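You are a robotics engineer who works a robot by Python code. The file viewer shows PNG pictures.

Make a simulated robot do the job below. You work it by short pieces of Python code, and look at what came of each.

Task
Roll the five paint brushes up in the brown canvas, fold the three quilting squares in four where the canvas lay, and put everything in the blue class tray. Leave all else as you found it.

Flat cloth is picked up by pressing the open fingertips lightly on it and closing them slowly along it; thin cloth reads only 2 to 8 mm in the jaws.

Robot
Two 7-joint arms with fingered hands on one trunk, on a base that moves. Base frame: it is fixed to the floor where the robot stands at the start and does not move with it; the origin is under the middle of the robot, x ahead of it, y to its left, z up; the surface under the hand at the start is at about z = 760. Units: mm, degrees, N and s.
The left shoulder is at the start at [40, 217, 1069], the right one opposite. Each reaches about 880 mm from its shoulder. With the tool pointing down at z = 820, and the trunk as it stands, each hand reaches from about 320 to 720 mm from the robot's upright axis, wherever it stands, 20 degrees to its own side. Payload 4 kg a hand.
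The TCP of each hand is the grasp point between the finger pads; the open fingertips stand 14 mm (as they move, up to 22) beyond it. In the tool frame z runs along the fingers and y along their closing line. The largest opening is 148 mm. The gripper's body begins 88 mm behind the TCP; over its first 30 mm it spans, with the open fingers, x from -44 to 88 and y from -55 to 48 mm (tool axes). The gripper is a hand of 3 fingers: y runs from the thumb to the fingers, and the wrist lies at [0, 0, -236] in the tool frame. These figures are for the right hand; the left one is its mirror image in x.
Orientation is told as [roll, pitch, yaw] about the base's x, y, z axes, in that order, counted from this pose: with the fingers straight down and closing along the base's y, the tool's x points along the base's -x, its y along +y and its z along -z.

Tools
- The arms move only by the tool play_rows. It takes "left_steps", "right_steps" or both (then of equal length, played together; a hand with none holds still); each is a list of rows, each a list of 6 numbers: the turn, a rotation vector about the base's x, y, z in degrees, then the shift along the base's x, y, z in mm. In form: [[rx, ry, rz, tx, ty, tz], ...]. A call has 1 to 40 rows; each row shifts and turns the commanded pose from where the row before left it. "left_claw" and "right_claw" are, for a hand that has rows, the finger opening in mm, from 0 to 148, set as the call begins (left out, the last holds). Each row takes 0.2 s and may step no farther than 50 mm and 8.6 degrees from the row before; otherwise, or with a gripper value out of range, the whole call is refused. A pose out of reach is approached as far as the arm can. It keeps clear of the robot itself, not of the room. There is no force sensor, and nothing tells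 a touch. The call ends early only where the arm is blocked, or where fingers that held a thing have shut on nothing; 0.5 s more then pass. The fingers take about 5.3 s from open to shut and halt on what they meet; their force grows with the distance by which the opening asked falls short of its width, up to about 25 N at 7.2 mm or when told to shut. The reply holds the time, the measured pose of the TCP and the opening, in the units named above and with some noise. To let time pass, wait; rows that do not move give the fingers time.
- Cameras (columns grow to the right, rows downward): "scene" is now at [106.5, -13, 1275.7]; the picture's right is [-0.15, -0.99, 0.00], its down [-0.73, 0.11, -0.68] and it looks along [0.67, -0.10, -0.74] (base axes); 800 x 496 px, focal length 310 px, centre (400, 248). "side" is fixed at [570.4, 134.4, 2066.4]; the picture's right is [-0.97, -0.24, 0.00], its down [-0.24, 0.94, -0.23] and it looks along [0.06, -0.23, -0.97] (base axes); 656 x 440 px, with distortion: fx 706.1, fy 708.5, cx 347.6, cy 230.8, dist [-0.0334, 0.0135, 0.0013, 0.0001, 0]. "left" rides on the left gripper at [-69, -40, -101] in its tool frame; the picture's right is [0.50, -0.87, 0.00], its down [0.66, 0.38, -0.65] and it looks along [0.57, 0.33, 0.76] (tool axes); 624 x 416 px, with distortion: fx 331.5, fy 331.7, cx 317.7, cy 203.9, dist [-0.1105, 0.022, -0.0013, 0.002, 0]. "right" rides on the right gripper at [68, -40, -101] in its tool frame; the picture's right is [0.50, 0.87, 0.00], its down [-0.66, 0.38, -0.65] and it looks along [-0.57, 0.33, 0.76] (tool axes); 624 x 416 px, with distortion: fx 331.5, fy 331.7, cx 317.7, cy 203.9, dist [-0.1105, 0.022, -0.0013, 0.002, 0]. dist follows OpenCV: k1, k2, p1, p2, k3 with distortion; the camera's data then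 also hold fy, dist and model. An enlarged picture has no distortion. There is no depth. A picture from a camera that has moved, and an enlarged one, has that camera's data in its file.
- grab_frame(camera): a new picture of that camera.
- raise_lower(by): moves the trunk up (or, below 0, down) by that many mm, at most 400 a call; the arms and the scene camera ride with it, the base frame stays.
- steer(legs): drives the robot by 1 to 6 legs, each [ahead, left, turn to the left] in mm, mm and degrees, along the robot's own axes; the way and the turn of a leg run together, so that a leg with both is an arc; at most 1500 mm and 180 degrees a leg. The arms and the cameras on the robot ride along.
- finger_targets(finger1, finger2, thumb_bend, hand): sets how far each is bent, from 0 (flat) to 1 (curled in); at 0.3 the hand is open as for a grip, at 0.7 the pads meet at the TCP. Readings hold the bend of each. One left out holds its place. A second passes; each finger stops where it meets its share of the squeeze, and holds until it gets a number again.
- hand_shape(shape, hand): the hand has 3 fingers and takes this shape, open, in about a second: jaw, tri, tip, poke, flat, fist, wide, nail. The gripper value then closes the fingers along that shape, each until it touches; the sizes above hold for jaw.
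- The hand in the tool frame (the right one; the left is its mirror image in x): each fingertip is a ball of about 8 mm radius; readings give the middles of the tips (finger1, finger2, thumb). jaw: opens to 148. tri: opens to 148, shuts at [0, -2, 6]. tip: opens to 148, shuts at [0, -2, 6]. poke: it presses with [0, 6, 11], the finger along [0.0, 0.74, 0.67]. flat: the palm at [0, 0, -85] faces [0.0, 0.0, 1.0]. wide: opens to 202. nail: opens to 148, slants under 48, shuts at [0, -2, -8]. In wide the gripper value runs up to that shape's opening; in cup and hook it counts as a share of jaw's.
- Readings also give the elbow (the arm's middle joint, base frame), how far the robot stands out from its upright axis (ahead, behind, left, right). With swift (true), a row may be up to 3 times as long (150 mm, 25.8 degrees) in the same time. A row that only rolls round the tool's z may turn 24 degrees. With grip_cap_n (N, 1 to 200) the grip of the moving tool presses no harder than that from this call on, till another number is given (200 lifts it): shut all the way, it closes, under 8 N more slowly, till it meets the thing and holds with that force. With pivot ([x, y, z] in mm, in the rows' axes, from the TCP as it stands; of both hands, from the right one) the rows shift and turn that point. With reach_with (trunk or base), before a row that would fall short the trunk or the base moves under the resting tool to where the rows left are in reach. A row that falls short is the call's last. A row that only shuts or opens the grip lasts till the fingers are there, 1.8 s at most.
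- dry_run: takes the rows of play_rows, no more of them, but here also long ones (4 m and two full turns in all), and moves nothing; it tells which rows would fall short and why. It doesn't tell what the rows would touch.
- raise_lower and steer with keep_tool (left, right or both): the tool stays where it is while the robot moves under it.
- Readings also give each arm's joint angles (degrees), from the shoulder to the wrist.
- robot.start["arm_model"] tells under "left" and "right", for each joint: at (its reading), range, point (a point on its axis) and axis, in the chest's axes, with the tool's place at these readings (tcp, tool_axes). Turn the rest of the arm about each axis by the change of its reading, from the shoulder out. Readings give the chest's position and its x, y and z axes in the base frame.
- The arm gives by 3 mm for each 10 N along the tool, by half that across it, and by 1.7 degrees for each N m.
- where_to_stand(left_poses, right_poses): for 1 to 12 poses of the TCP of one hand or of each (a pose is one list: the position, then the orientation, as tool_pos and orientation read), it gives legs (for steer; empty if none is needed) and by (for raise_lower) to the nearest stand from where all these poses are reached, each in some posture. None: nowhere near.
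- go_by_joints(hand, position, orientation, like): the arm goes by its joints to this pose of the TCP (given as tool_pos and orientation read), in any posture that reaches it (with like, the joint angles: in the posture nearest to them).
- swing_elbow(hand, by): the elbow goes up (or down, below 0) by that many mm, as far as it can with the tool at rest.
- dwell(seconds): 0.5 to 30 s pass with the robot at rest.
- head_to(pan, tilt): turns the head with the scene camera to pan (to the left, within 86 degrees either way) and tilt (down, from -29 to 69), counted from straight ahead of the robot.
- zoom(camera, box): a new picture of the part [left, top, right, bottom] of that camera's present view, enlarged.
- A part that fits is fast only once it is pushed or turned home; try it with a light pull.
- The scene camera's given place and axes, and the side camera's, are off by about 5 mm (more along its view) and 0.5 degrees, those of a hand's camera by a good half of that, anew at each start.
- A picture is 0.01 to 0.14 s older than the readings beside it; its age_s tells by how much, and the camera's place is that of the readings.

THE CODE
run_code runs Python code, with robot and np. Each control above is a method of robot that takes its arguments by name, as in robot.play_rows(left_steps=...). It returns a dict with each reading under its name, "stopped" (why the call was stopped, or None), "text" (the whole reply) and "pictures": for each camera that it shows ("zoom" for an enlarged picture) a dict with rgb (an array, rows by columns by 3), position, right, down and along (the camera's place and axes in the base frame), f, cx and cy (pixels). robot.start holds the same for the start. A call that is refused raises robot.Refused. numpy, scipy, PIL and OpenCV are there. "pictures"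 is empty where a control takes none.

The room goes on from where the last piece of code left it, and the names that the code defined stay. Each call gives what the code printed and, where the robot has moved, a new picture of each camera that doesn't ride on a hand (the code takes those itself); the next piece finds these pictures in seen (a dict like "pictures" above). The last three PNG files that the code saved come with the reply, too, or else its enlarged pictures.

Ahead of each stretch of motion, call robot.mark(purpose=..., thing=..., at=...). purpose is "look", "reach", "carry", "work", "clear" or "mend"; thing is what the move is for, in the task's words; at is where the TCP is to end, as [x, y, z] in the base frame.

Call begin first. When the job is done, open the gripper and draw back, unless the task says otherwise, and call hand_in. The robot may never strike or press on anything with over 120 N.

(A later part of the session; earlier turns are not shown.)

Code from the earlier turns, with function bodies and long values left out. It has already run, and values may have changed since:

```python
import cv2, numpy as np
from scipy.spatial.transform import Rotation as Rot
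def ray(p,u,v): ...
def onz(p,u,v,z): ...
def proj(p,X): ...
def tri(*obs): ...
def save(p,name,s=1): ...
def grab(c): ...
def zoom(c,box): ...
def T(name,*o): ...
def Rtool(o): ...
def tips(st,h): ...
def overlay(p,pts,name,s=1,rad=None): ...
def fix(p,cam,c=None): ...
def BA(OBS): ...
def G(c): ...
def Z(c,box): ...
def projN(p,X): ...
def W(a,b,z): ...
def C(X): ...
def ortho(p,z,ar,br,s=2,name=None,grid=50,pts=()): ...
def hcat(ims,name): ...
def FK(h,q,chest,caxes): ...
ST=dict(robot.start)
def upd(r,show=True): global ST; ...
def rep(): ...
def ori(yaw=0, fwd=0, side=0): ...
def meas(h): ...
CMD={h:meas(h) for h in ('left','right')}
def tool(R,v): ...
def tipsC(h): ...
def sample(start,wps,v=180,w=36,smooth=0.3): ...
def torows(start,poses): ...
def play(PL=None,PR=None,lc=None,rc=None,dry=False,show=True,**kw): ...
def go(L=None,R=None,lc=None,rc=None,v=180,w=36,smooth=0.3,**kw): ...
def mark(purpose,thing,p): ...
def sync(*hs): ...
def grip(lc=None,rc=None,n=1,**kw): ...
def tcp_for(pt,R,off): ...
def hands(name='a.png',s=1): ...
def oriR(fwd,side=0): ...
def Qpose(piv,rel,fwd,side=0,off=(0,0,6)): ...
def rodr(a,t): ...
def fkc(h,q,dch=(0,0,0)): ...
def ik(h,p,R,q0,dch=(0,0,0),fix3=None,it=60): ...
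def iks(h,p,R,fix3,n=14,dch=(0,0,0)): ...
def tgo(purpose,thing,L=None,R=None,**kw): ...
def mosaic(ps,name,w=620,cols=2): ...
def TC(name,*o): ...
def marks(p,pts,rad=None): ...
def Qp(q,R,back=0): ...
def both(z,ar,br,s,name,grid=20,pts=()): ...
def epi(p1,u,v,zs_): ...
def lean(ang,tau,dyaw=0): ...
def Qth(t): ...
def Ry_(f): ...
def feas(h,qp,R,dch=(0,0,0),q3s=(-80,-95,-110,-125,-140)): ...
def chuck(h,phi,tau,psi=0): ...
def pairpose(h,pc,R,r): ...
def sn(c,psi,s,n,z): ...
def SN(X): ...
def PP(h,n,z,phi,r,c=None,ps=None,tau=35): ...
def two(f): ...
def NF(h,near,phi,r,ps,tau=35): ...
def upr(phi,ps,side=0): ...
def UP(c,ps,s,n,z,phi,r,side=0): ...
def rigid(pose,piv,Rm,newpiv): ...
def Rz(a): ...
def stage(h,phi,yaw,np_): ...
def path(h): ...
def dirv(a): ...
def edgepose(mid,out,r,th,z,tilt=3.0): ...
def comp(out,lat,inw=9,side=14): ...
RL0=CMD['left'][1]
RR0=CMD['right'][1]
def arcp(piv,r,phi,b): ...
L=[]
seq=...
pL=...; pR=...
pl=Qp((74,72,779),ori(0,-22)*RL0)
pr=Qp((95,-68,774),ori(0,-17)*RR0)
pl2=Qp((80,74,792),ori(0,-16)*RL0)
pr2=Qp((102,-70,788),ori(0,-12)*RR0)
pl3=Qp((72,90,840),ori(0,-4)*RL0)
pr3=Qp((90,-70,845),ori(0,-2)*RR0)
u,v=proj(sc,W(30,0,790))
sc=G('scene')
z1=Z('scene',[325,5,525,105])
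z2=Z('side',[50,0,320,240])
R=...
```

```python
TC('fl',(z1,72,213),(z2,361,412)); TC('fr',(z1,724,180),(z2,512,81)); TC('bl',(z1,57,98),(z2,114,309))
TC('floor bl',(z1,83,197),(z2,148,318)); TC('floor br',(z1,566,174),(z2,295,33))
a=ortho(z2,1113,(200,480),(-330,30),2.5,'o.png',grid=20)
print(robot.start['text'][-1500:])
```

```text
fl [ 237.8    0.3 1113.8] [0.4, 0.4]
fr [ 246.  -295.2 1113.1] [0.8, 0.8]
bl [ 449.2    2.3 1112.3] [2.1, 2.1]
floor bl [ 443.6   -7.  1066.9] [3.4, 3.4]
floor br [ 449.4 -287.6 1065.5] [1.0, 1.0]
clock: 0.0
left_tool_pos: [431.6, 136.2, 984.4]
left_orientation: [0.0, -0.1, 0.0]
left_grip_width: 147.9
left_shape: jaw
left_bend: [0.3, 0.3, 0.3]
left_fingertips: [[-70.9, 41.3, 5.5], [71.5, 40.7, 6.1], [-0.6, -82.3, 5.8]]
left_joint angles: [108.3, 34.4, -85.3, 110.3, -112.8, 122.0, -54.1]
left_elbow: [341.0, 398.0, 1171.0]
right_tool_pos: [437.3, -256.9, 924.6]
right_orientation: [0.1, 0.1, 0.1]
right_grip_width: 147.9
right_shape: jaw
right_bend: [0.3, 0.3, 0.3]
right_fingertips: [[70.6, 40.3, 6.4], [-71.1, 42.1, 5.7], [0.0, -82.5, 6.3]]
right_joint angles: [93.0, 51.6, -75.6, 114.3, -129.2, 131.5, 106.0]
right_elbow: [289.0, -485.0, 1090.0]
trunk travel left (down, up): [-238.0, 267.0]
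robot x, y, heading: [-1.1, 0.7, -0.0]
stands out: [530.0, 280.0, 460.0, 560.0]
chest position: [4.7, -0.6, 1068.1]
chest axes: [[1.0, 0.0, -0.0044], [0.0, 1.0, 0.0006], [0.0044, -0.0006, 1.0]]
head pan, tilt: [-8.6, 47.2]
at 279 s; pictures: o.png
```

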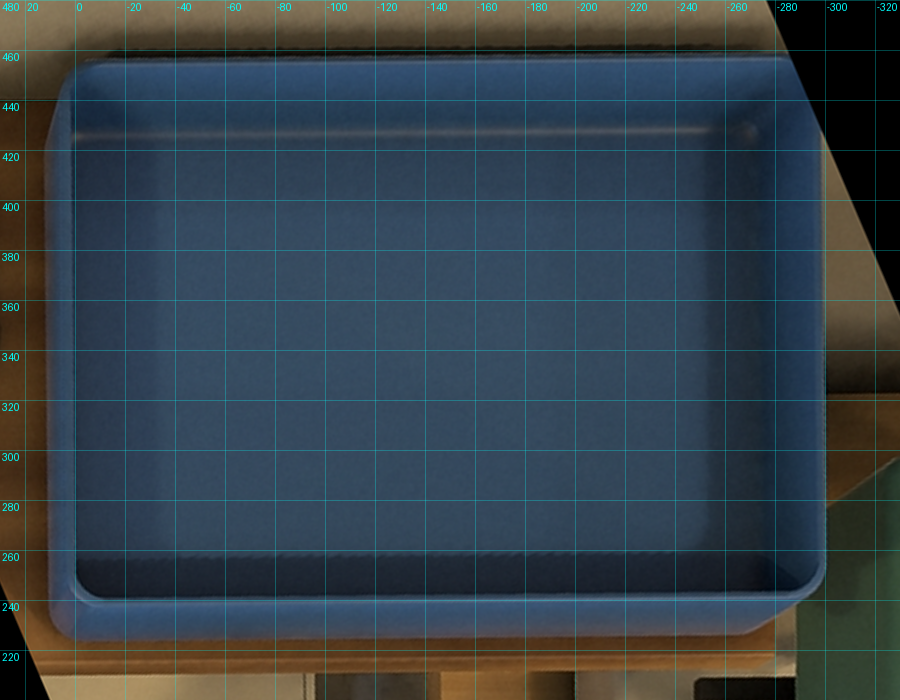

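```python
Rg=Rz(-4)*ori(90,1.5) if not isinstance(Rz(-4),np.ndarray) else None
print(type(Rz(-4)))
Rg=Rot.from_euler('z',-4,degrees=True)*ori(90,1.5)
Pg=Qp((4,-14,770.2),Rg)
tgo('reach','canvas roll',L=[((10,205,880),ori(100,5),90)],R=[((20,-22,835),Rg,55),(Pg[0]+[0,0,32],None,40),('wait',0.3)],rc=89,lc=44)
print(tipsC('right'))
rt=G('right'); save(rt,'a.png',1.3)
both(775,(-100,130),(-190,190),2.5,'top.png',grid=20)
```

```text
<class 'scipy.spatial.transform._rotation.Rotation'>
left [  9.1 204.4 879.4] err [-0.9 -0.6 -0.6] [-0.1  0.   0. ] grip 44.5 tipz [871.7 873.  875.5] q [  88   43  -79  110 -134  121   35] elb [-151.  444. 1068.]
right [  3.4 -15.  808.1] err [-0.5 -1.  -0.1] [-0.1  0.   0.3] grip 90.0 tipz [801.4 801.4 803.9] q [  99   14 -107   97 -111   89   59] elb [ -81. -276. 1116.]
[[-24.9 -58.1 801.4]
 [-19.1  31.  801.4]
 [ 57.1 -18.2 803.9]]
at 283 s; pictures: scene, side, a.png, top.png
```

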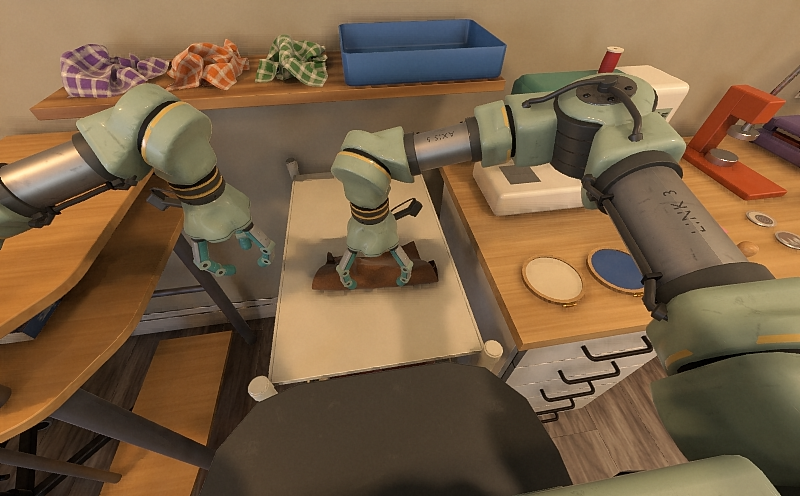

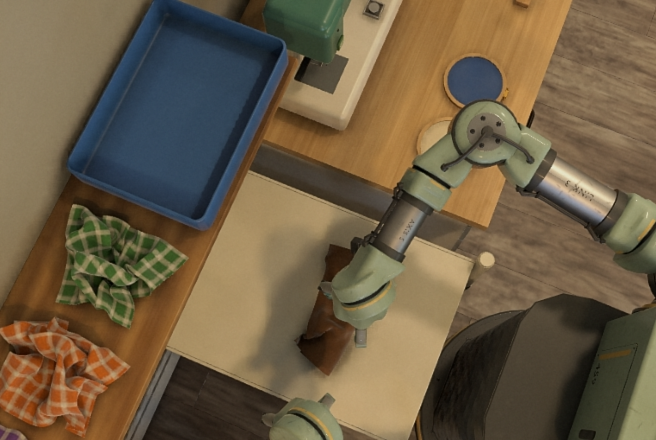

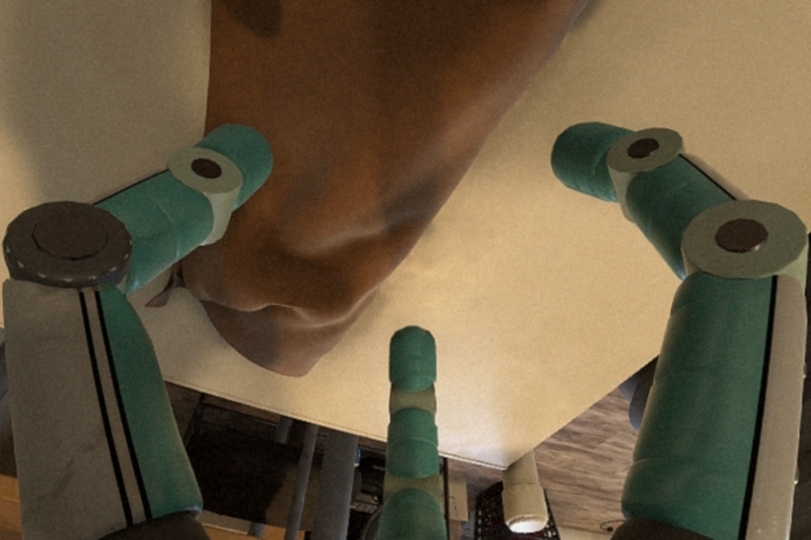

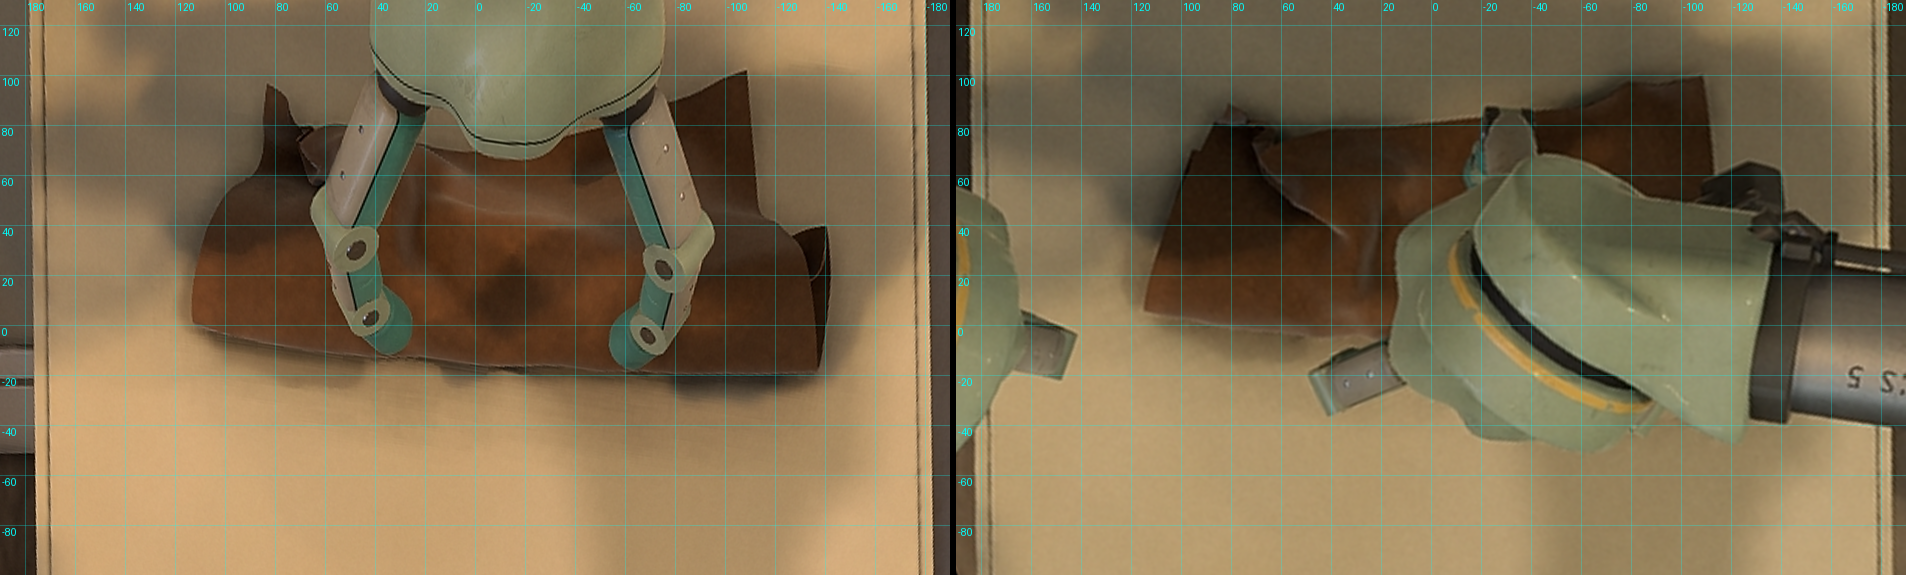

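```python
tgo('reach','canvas roll',R=[(Pg[0]+[0,0,8],None,45),(Pg[0],None,20)])
print(tipsC('right'))
r=grip(rc=0,n=2,grip_cap_n=8)
print(tipsC('right'))
rt=G('right'); save(rt,'a.png',1.3)
sc=G('scene'); u,v=proj(sc,W(30,0,790)); z1=Z('scene',[int(u-100),int(v-60),int(u+100),int(v+60)]); save(z1,'z1.png')
```

```text
right [  3.5 -15.3 776.7] err [-0.3 -1.3  0.5] [-0.1  0.   0.3] grip 90.1 tipz [770.  770.  772.5] q [  95   14 -108   96 -114   87   60] elb [ -78. -274. 1095.]
[[-24.7 -58.5 770. ]
 [-19.   30.6 770. ]
 [ 57.3 -18.6 772.5]]
right [  3.7 -14.9 778.6] err [-0.2 -0.9  2.4] [-0.1 -0.4  0.3] grip 41.0 tipz [774.1 775.  774.3] q [  96   14 -108   96 -114   86   60] elb [ -78. -274. 1096.]
[[ -9.5 -28.3 774.1]
 [ -6.7   2.7 775. ]
 [ 34.1 -18.  774.3]]
at 289 s; pictures: scene, side, a.png, z1.png
```

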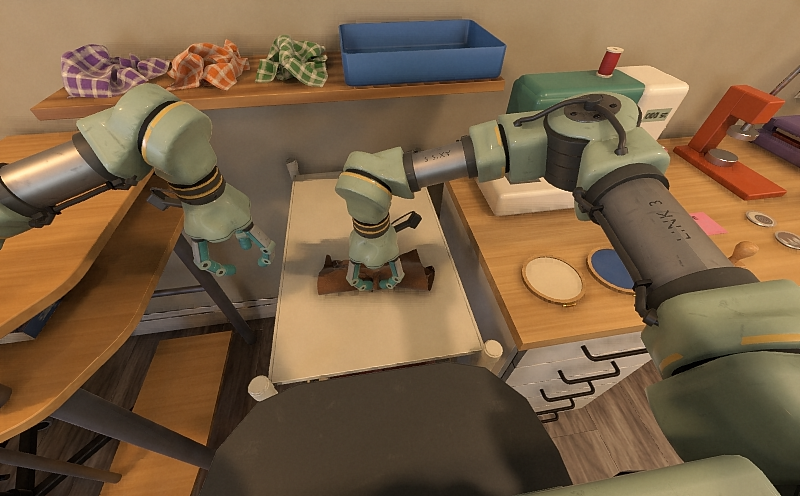

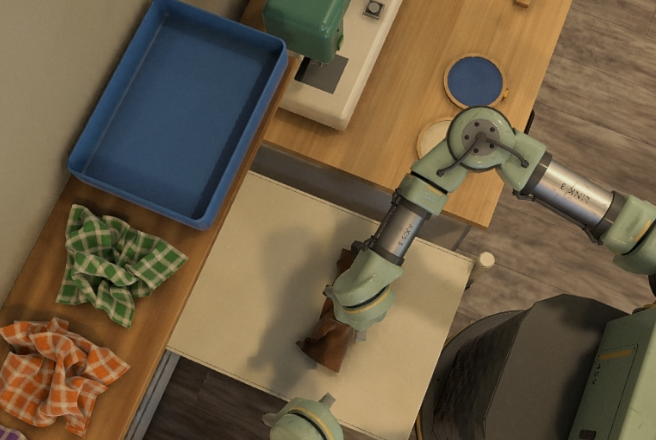

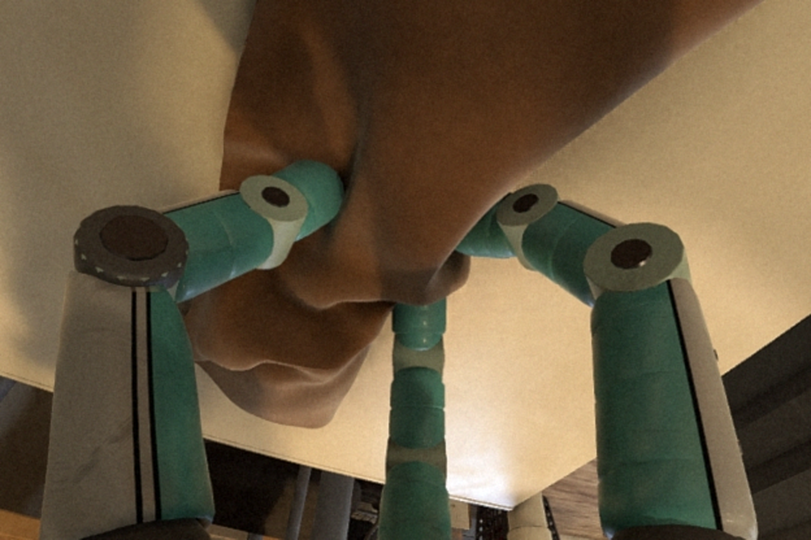

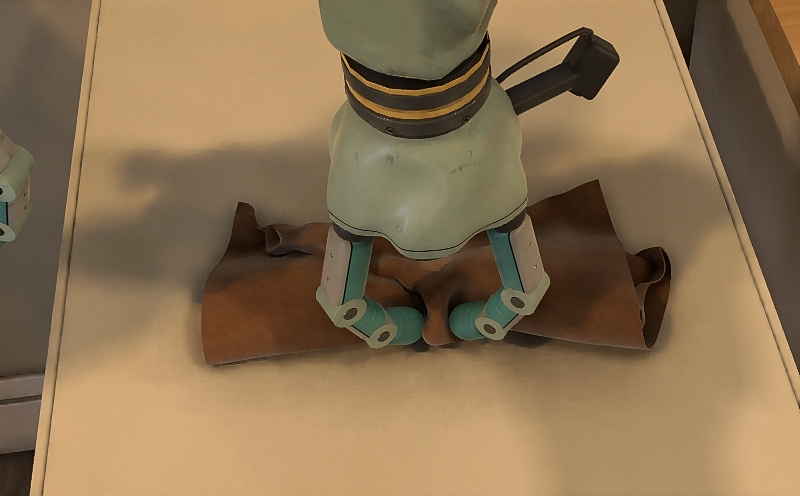

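```python
tgo('carry','canvas roll',R=[(Pg[0]+[0,0,10],None,25),(Pg[0]+[0,0,48],None,50)])
print(tipsC('right'))
hands()
sc=G('scene'); u,v=proj(sc,W(15,-10,810)); z1=Z('scene',[int(u-100),int(v-60),int(u+100),int(v+60)]); save(z1,'z1.png')
both(810,(-100,130),(-190,190),2.5,'top.png',grid=20)
```

```text
STOPPED stopped in row 8 (right hand): the held thing left the tool; the commanded pose is now the measured one
clock: 294.2
left_tool_pos: [632.0, 182.5, 879.5]
left_orientation: [-4.9, 1.0, 91.0]
left_grip_width: 44.5
left_shape: jaw
left_bend: [0.58, 0.58, 0.58]
left_fingertips: [[-26.0, 14.8, 6.0], [25.2, 15.0, 5.6], [0.1, -29.7, 6.5]]
left_joint angles: [88.4, 42.7, -78.8, 109.6, -134.0, 120.9, 34.9]
left_elbow: [511.0, 444.0, 1068.0]
right_tool_pos: [592.0, -33.3, 824.0]
right_orientation: [-1.5, 0.1, 77.2]
right_grip_width: 18.5
right_shape: jaw
right_bend: [0.69, 0.67, 0.63]
right_fingertips: [[9.8, 6.0, 5.2], [-12.2, 6.1, 4.5], [0.6, -20.1, 6.0]]
right_joint angles: [100.2, 14.2, -105.8, 96.9, -110.0, 90.2, 57.9]
right_elbow: [466.0, -278.0, 1127.0]
right joints allow a turn about the tool's z of: [140.0, -230.0]
trunk travel left (down, up): [-240.0, 266.0]
robot x, y, heading: [116.8, 60.9, -8.7]
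stands out: [560.0, 280.0, 510.0, 340.0]
chest position: [122.7, 58.2, 1069.7]
chest axes: [[0.9879, -0.155, -0.0049], [0.155, 0.9879, -0.0009], [0.0049, 0.0001, 1.0]]
head pan, tilt: [-8.6, 47.2]
stopped in row 8 (right hand): the held thing left the tool; the commanded pose is now the measured one
Traceback (most recent call last):
  File "code102", line 1, in <module>
    tgo('carry','canvas roll',R=[(Pg[0]+[0,0,10],None,25),(Pg[0]+[0,0,48],None,50)])
    ~~~^^^^^^^^^^^^^^^^^^^^^^^^^^^^^^^^^^^^^^^^^^^^^^^^^^^^^^^^^^^^^^^^^^^^^^^^^^^^^
  File "code32", line 10, in tgo
    mark(purpose,thing,last[-1][0] if last else CMD['right' if R is not None else 'left'][0]); return go(L=L,R=R,**kw)
                                                                                                      ~~^^^^^^^^^^^^^^
  File "code11", line 50, in go
    return play(None if L is None else sample(CMD['left'],L,v,w,smooth),None if R is None else sample(CMD['right'],R,v,w,smooth),lc,rc,**kw)
  File "code11", line 44, in play
    print(r['text']); raise RuntimeError('stopped')
                      ^^^^^^^^^^^^^^^^^^^^^^^^^^^^^
RuntimeError: stopped
at 294 s; pictures: scene, side
```

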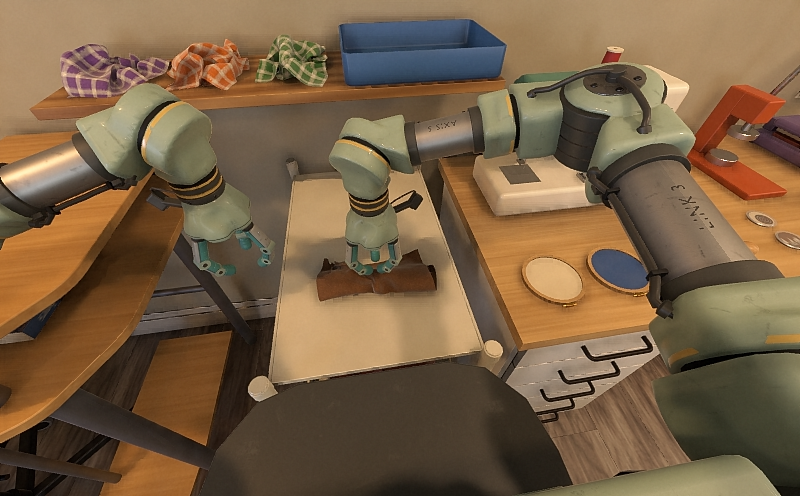

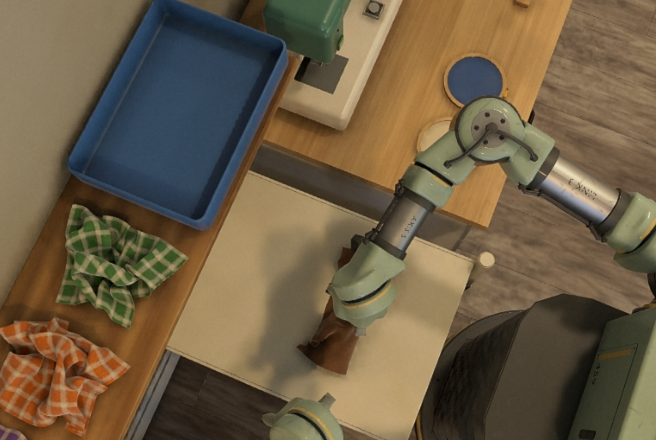

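```python
CMD['right']=meas('right')
print(tipsC('right'))
hands()
sc=G('scene'); u,v=proj(sc,W(15,-10,790)); z1=Z('scene',[int(u-80),int(v-50),int(u+80),int(v+50)]); save(z1,'z1.png')
both(775,(-100,130),(-190,190),2.5,'top.png',grid=20)
```

```text
[[ -3.1 -24.4 818.7]
 [ -1.8  -2.4 819.3]
 [ 23.5 -16.9 818.5]]
at 295 s; pictures: a.png, z1.png, top.png
```

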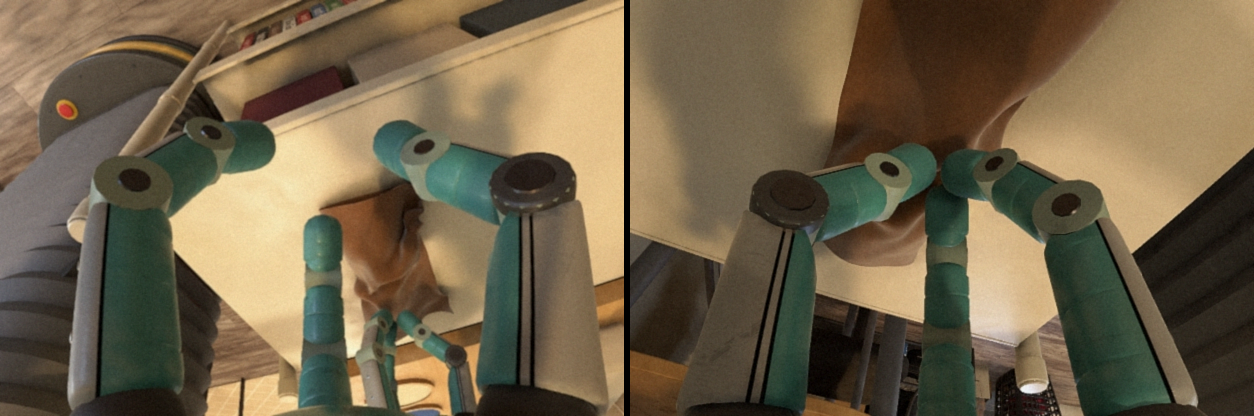

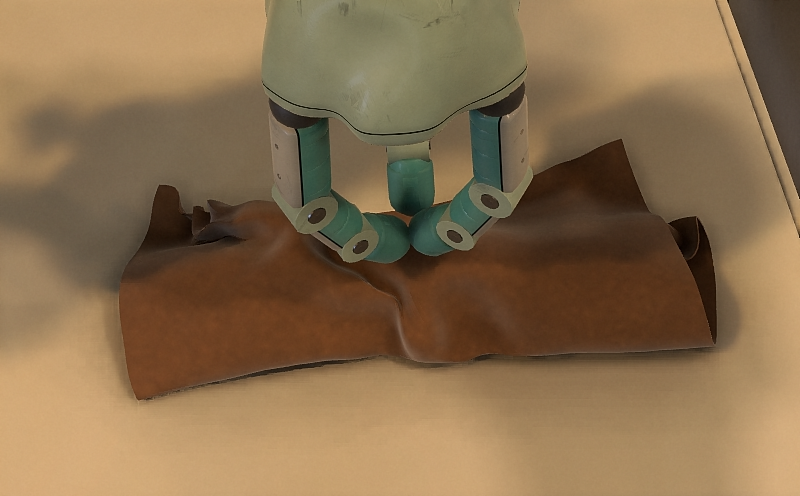

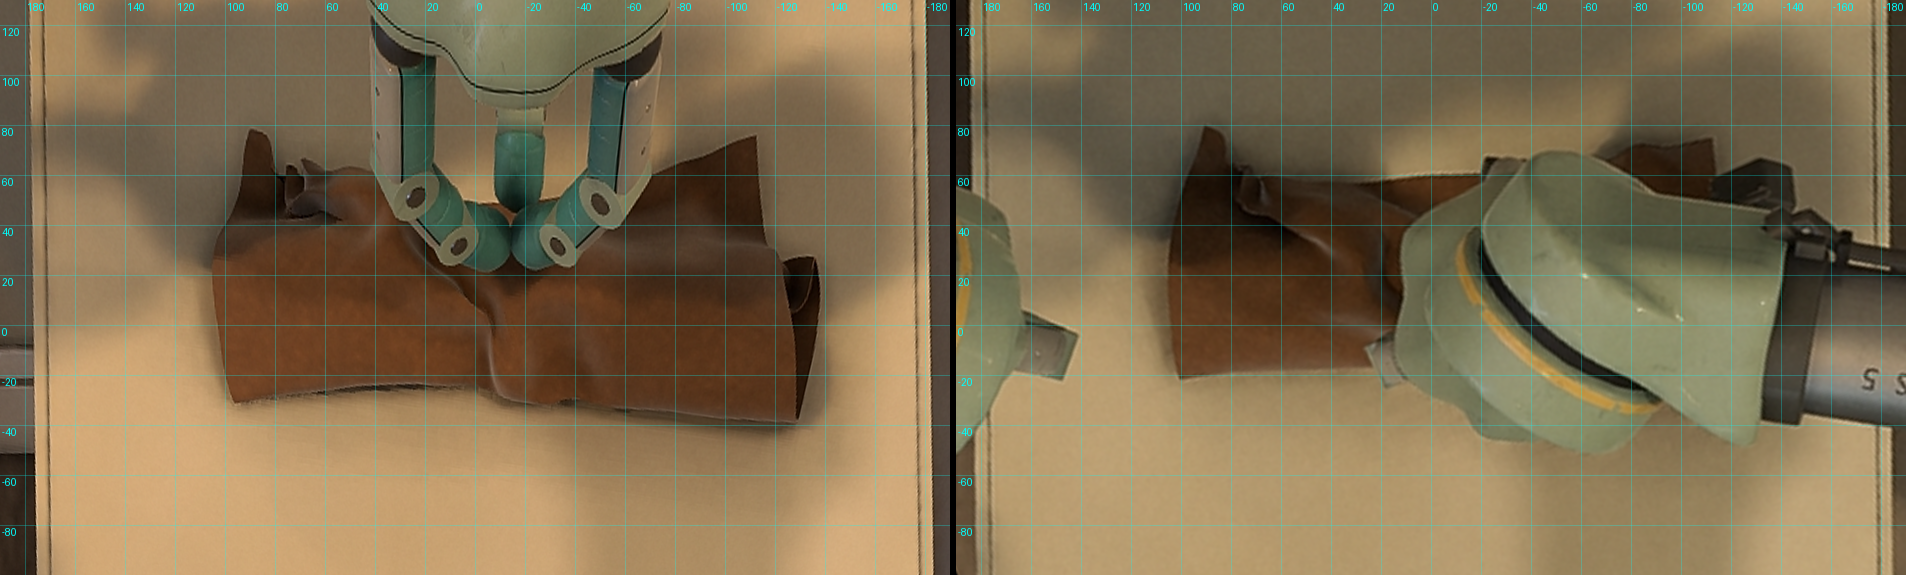

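```python
lf=G('left'); u,v=proj(lf,W(10,60,775)); z2=Z('left',[int(u-80),int(v-50),int(u+80),int(v+70)]); save(z2,'z2.png',1.5)
sd=G('side'); u,v=proj(sd,W(10,0,775)); z3=Z('side',[int(u-80),int(v-80),int(u+80),int(v+70)]); save(z3,'z3.png',1.5)
u,v=proj(sc,W(0,-115,775)); z4=Z('scene',[int(u-35),int(v-25),int(u+35),int(v+20)]); save(z4,'z4.png')
print(C(lf['position']))
```

```text
[ 26.1 280.1 982.4]
at 295 s; pictures: z2.png, z3.png, z4.png
```

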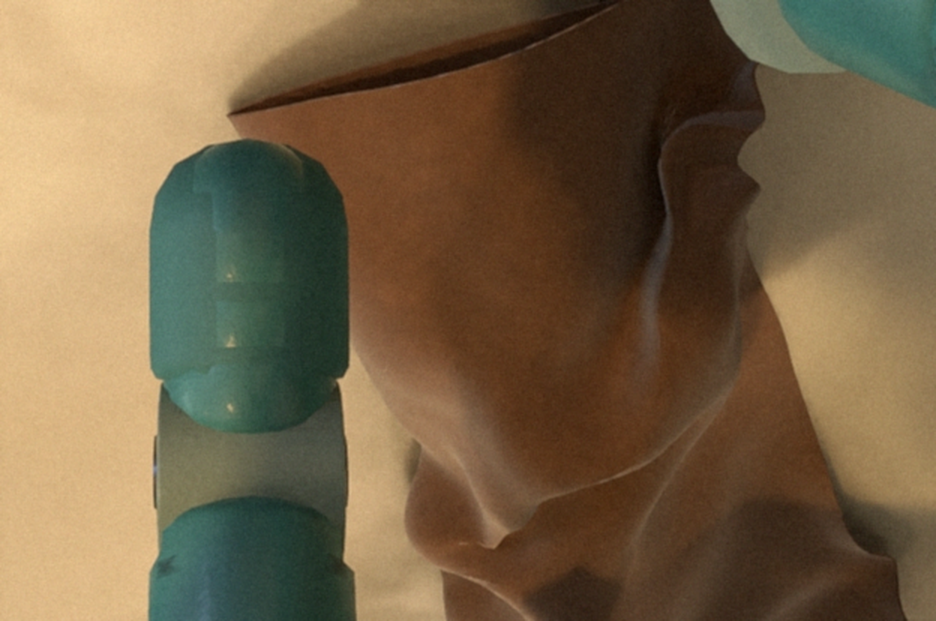

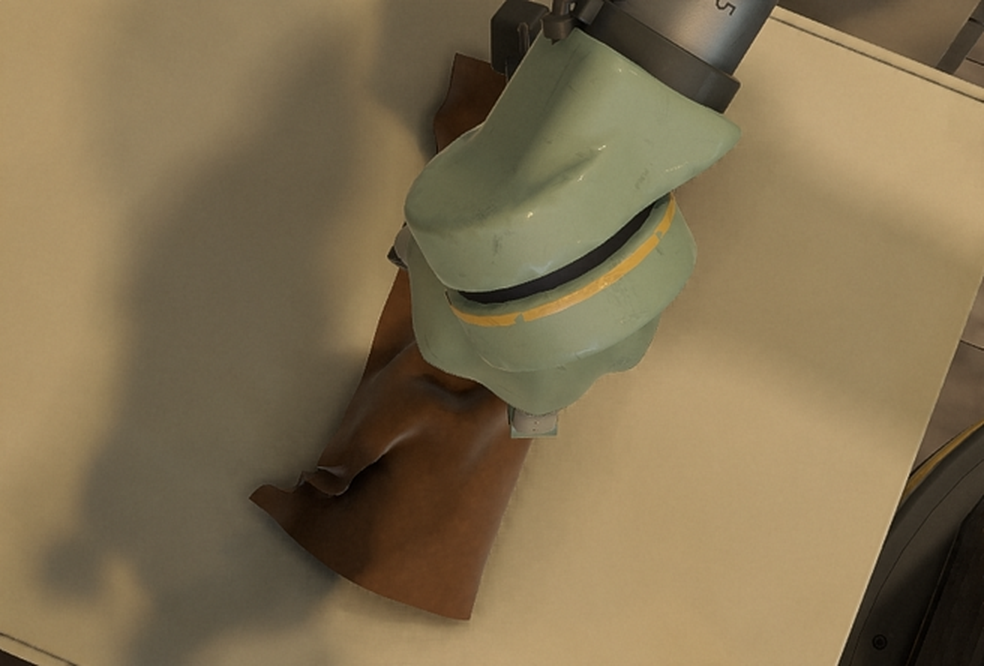

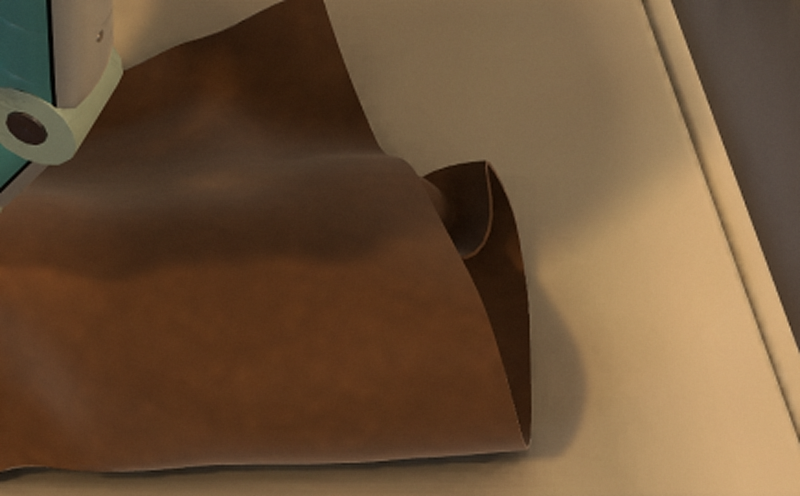

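```python
Rg=Rot.from_euler('z',-5,degrees=True)*ori(90,0.6)
Pg=Qp((-7,-13,766.8),Rg)
tgo('mend','canvas roll',R=[(Pg[0]+[0,0,36],Rg,9),('wait',0.5),(Pg[0]+[0,0,9],None,40),(Pg[0],None,20)],rc=94,grip_cap_n=15)
print(tipsC('right'))
rt=G('right'); save(rt,'a.png',1.3)
sc=G('scene'); u,v=proj(sc,W(15,-10,790)); z1=Z('scene',[int(u-80),int(v-50),int(u+80),int(v+50)]); save(z1,'z1.png')
```

```text
right [ -7.6 -13.6 774.5] err [-0.5 -0.6  1.7] [-0.   0.   0.2] grip 93.5 tipz [767.8 768.2 769. ] q [  95   14 -108   98 -114   87   62] elb [ -78. -275. 1092.]
[[-40.  -59.1 767.8]
 [-30.   34.7 768.2]
 [ 47.2 -17.3 769. ]]
at 300 s; pictures: scene, side, a.png, z1.png
```

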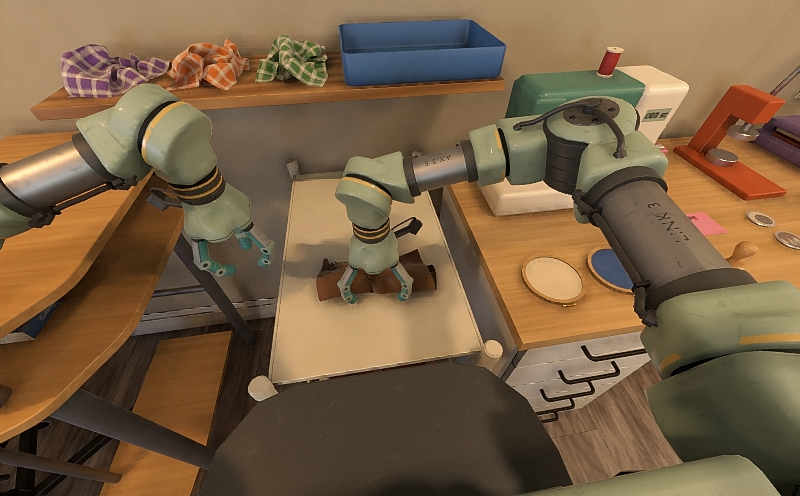

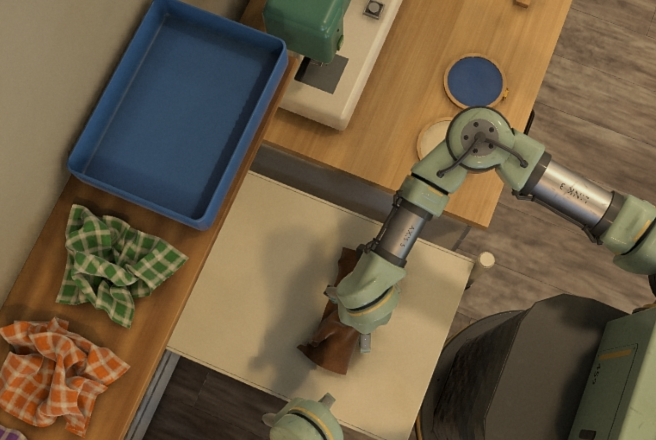

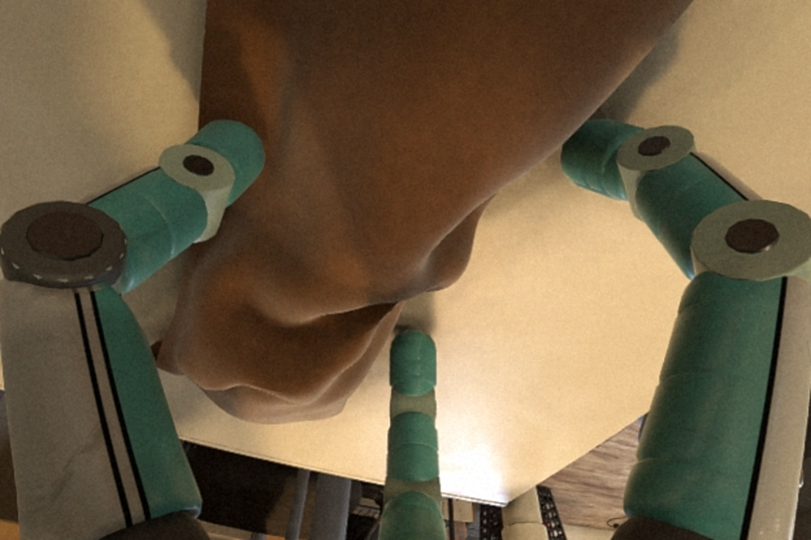

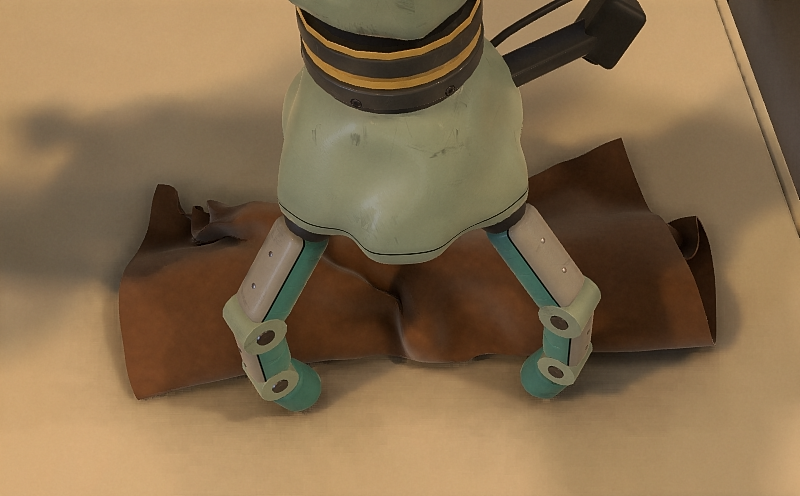

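```python
u_=dirv(-5)
p1=Pg[0]+12*u_+[0,0,-0.5]; p2=p1+7*u_+[0,0,-1.0]
tgo('mend','canvas roll',R=[(p1,None,25)])
go(R=[(p2,None,5),('wait',1.4)],rc=0,grip_cap_n=15,smooth=0.1)
print(tipsC('right'))
rt=G('right'); save(rt,'a.png',1.3)
sc=G('scene'); u,v=proj(sc,W(15,-10,790)); z1=Z('scene',[int(u-80),int(v-50),int(u+80),int(v+50)]); save(z1,'z1.png')
lf=G('left'); u,v=proj(lf,W(10,20,775)); z2=Z('left',[int(u-80),int(v-70),int(u+80),int(v+50)]); save(z2,'z2.png',1.3)
```

```text
right [  3.7 -13.7 774.4] err [-1.2  0.3  2.1] [0.  0.2 0.2] grip 80.0 tipz [769.5 768.6 768.5] q [  95   14 -108   95 -113   87   60] elb [ -77. -272. 1091.]
right [ 10.6 -14.2 773.9] err [-1.3  0.4  2.6] [-0.1 -0.4  0.2] grip 45.2 tipz [771.8 771.  768.6] q [  95   13 -108   93 -113   87   59] elb [ -78. -270. 1091.]
[[ -7.5 -25.5 771.8]
 [ -5.6   3.  771. ]
 [ 43.1 -17.2 768.6]]
at 305 s; pictures: scene, side, a.png, z1.png, z2.png
```

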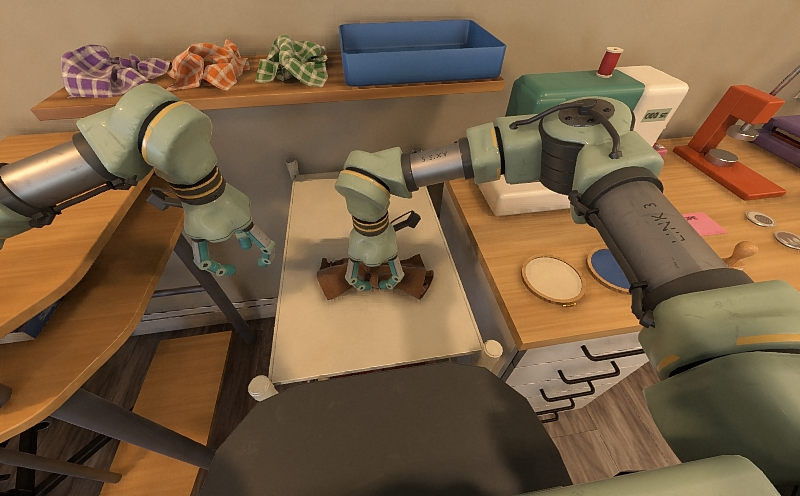

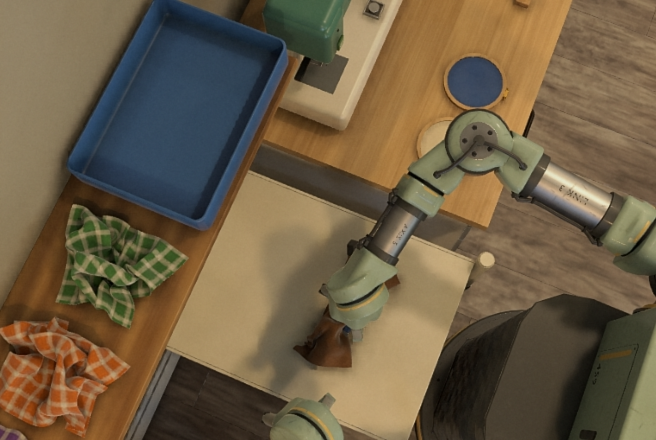

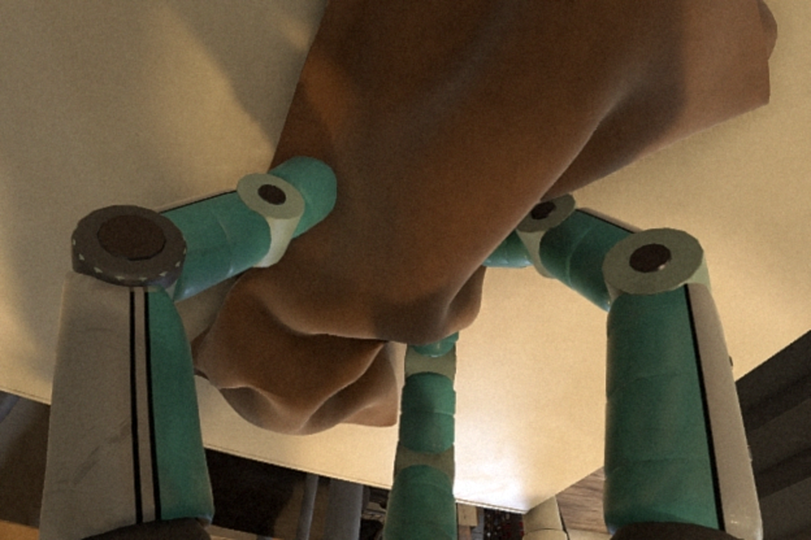

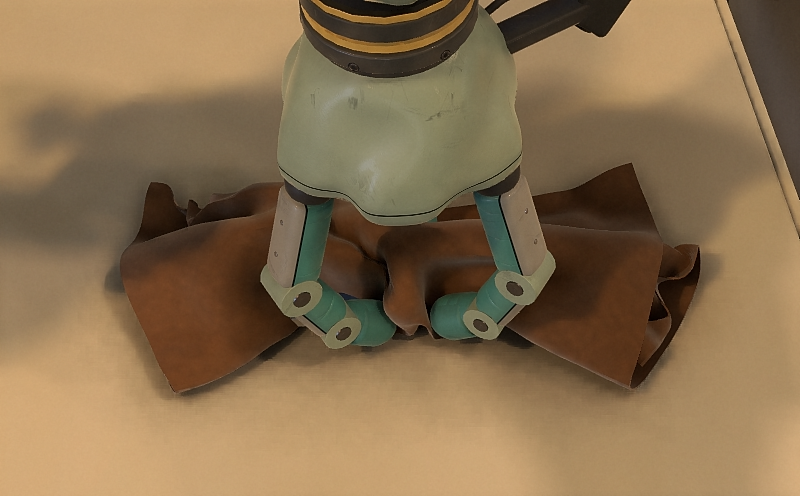

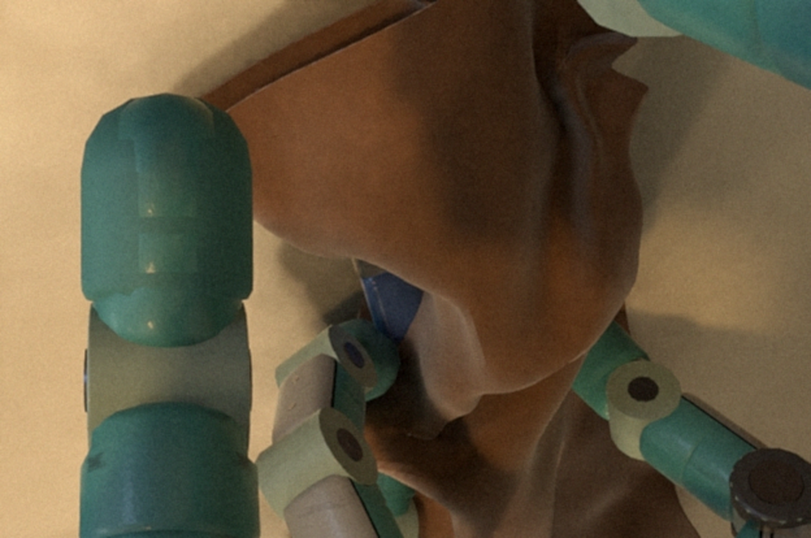

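```python
u,v=proj(lf,W(0,25,770)); z2=Z('left',[int(u-40),int(v-30),int(u+40),int(v+25)]); save(z2,'z2.png',1.5)
u,v=proj(sc,W(-5,10,775)); z1=Z('scene',[int(u-45),int(v-25),int(u+45),int(v+25)]); save(z1,'z1.png',1.3)
sd=G('side'); u,v=proj(sd,W(10,0,775)); z3=Z('side',[int(u-70),int(v-70),int(u+70),int(v+70)]); save(z3,'z3.png',1.5)
print(ST['right_grip_width'],ST['right_bend'])
```

```text
45.2 [0.65, 0.63, 0.56]
at 305 s; pictures: z2.png, z1.png, z3.png
```

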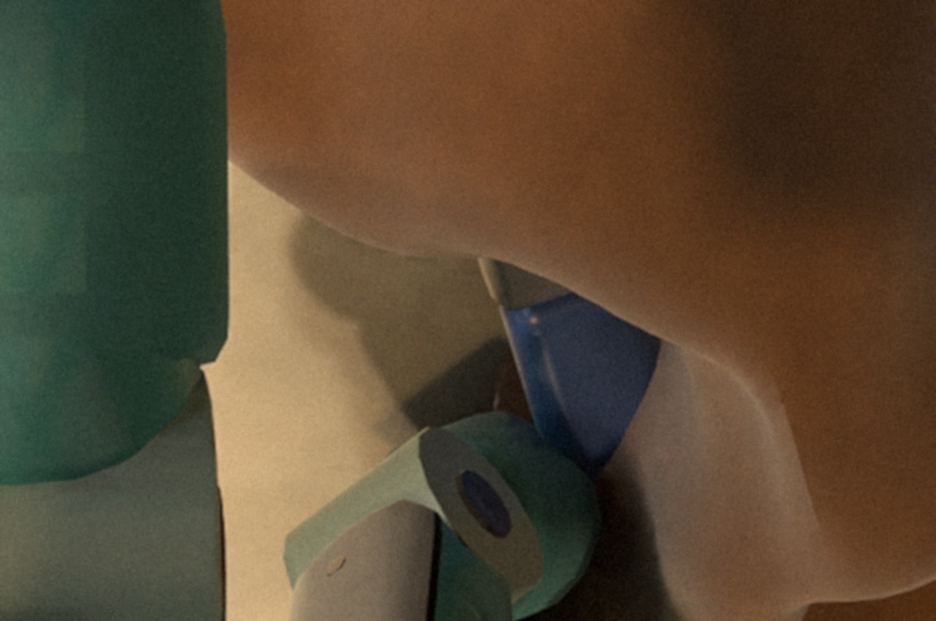

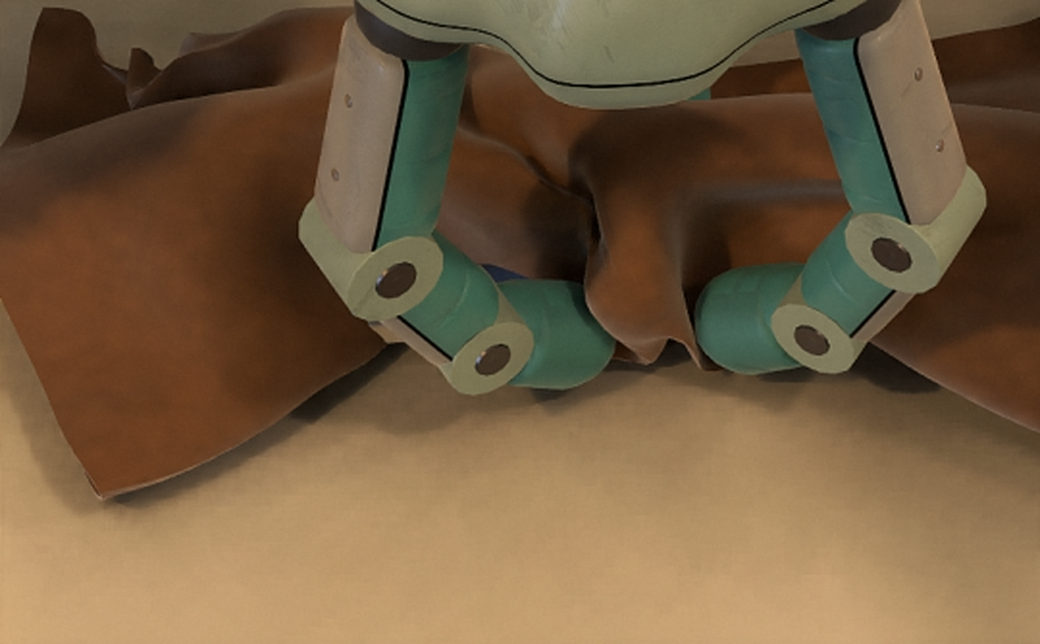

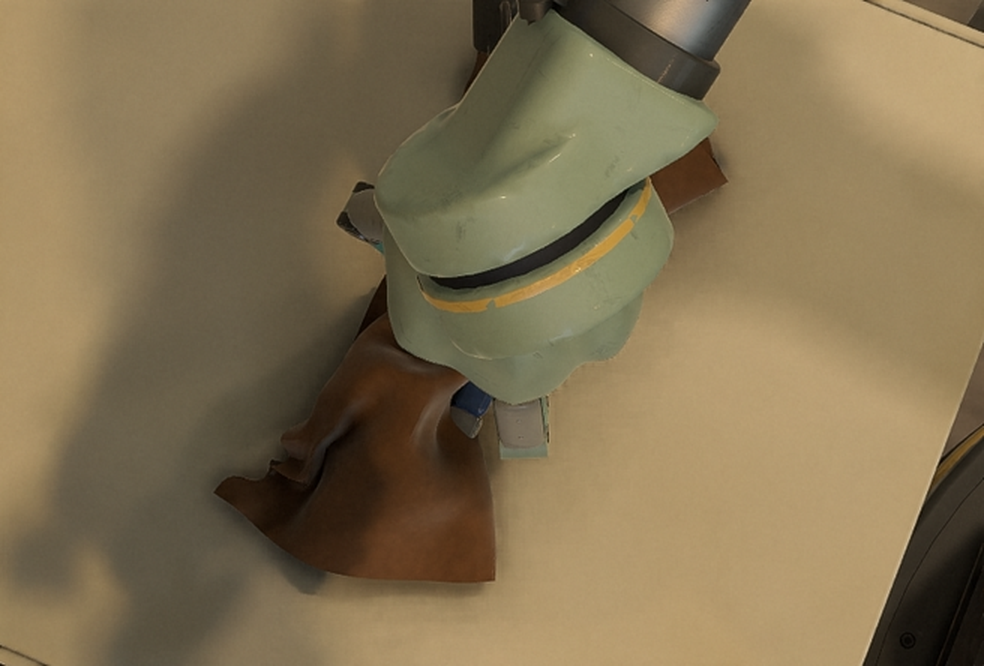

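```python
p2=CMD['right'][0].copy()
tgo('carry','canvas roll',R=[(p2+[0,0,12],None,15),(p2+[0,0,40],None,35)],grip_cap_n=10)
print(tipsC('right'))
sc=G('scene'); u,v=proj(sc,W(15,-10,805)); z1=Z('scene',[int(u-80),int(v-50),int(u+80),int(v+50)]); save(z1,'z1.png')
lf=G('left'); u,v=proj(lf,W(10,20,805)); z2=Z('left',[int(u-80),int(v-70),int(u+80),int(v+50)]); save(z2,'z2.png',1.3)
rt=G('right'); save(rt,'a.png',1.3)
```

```text
right [ 11.9 -15.4 810.9] err [-0.  -0.8 -0.4] [-0.1 -0.2  0.2] grip 22.8 tipz [808.8 808.8 806.2] q [  99   14 -106   94 -110   90   57] elb [ -80. -274. 1116.]
[[  3.8 -22.5 808.8]
 [  4.9  -5.5 808.8]
 [ 28.9 -16.6 806.2]]
at 310 s; pictures: scene, side, z1.png, z2.png, a.png
```

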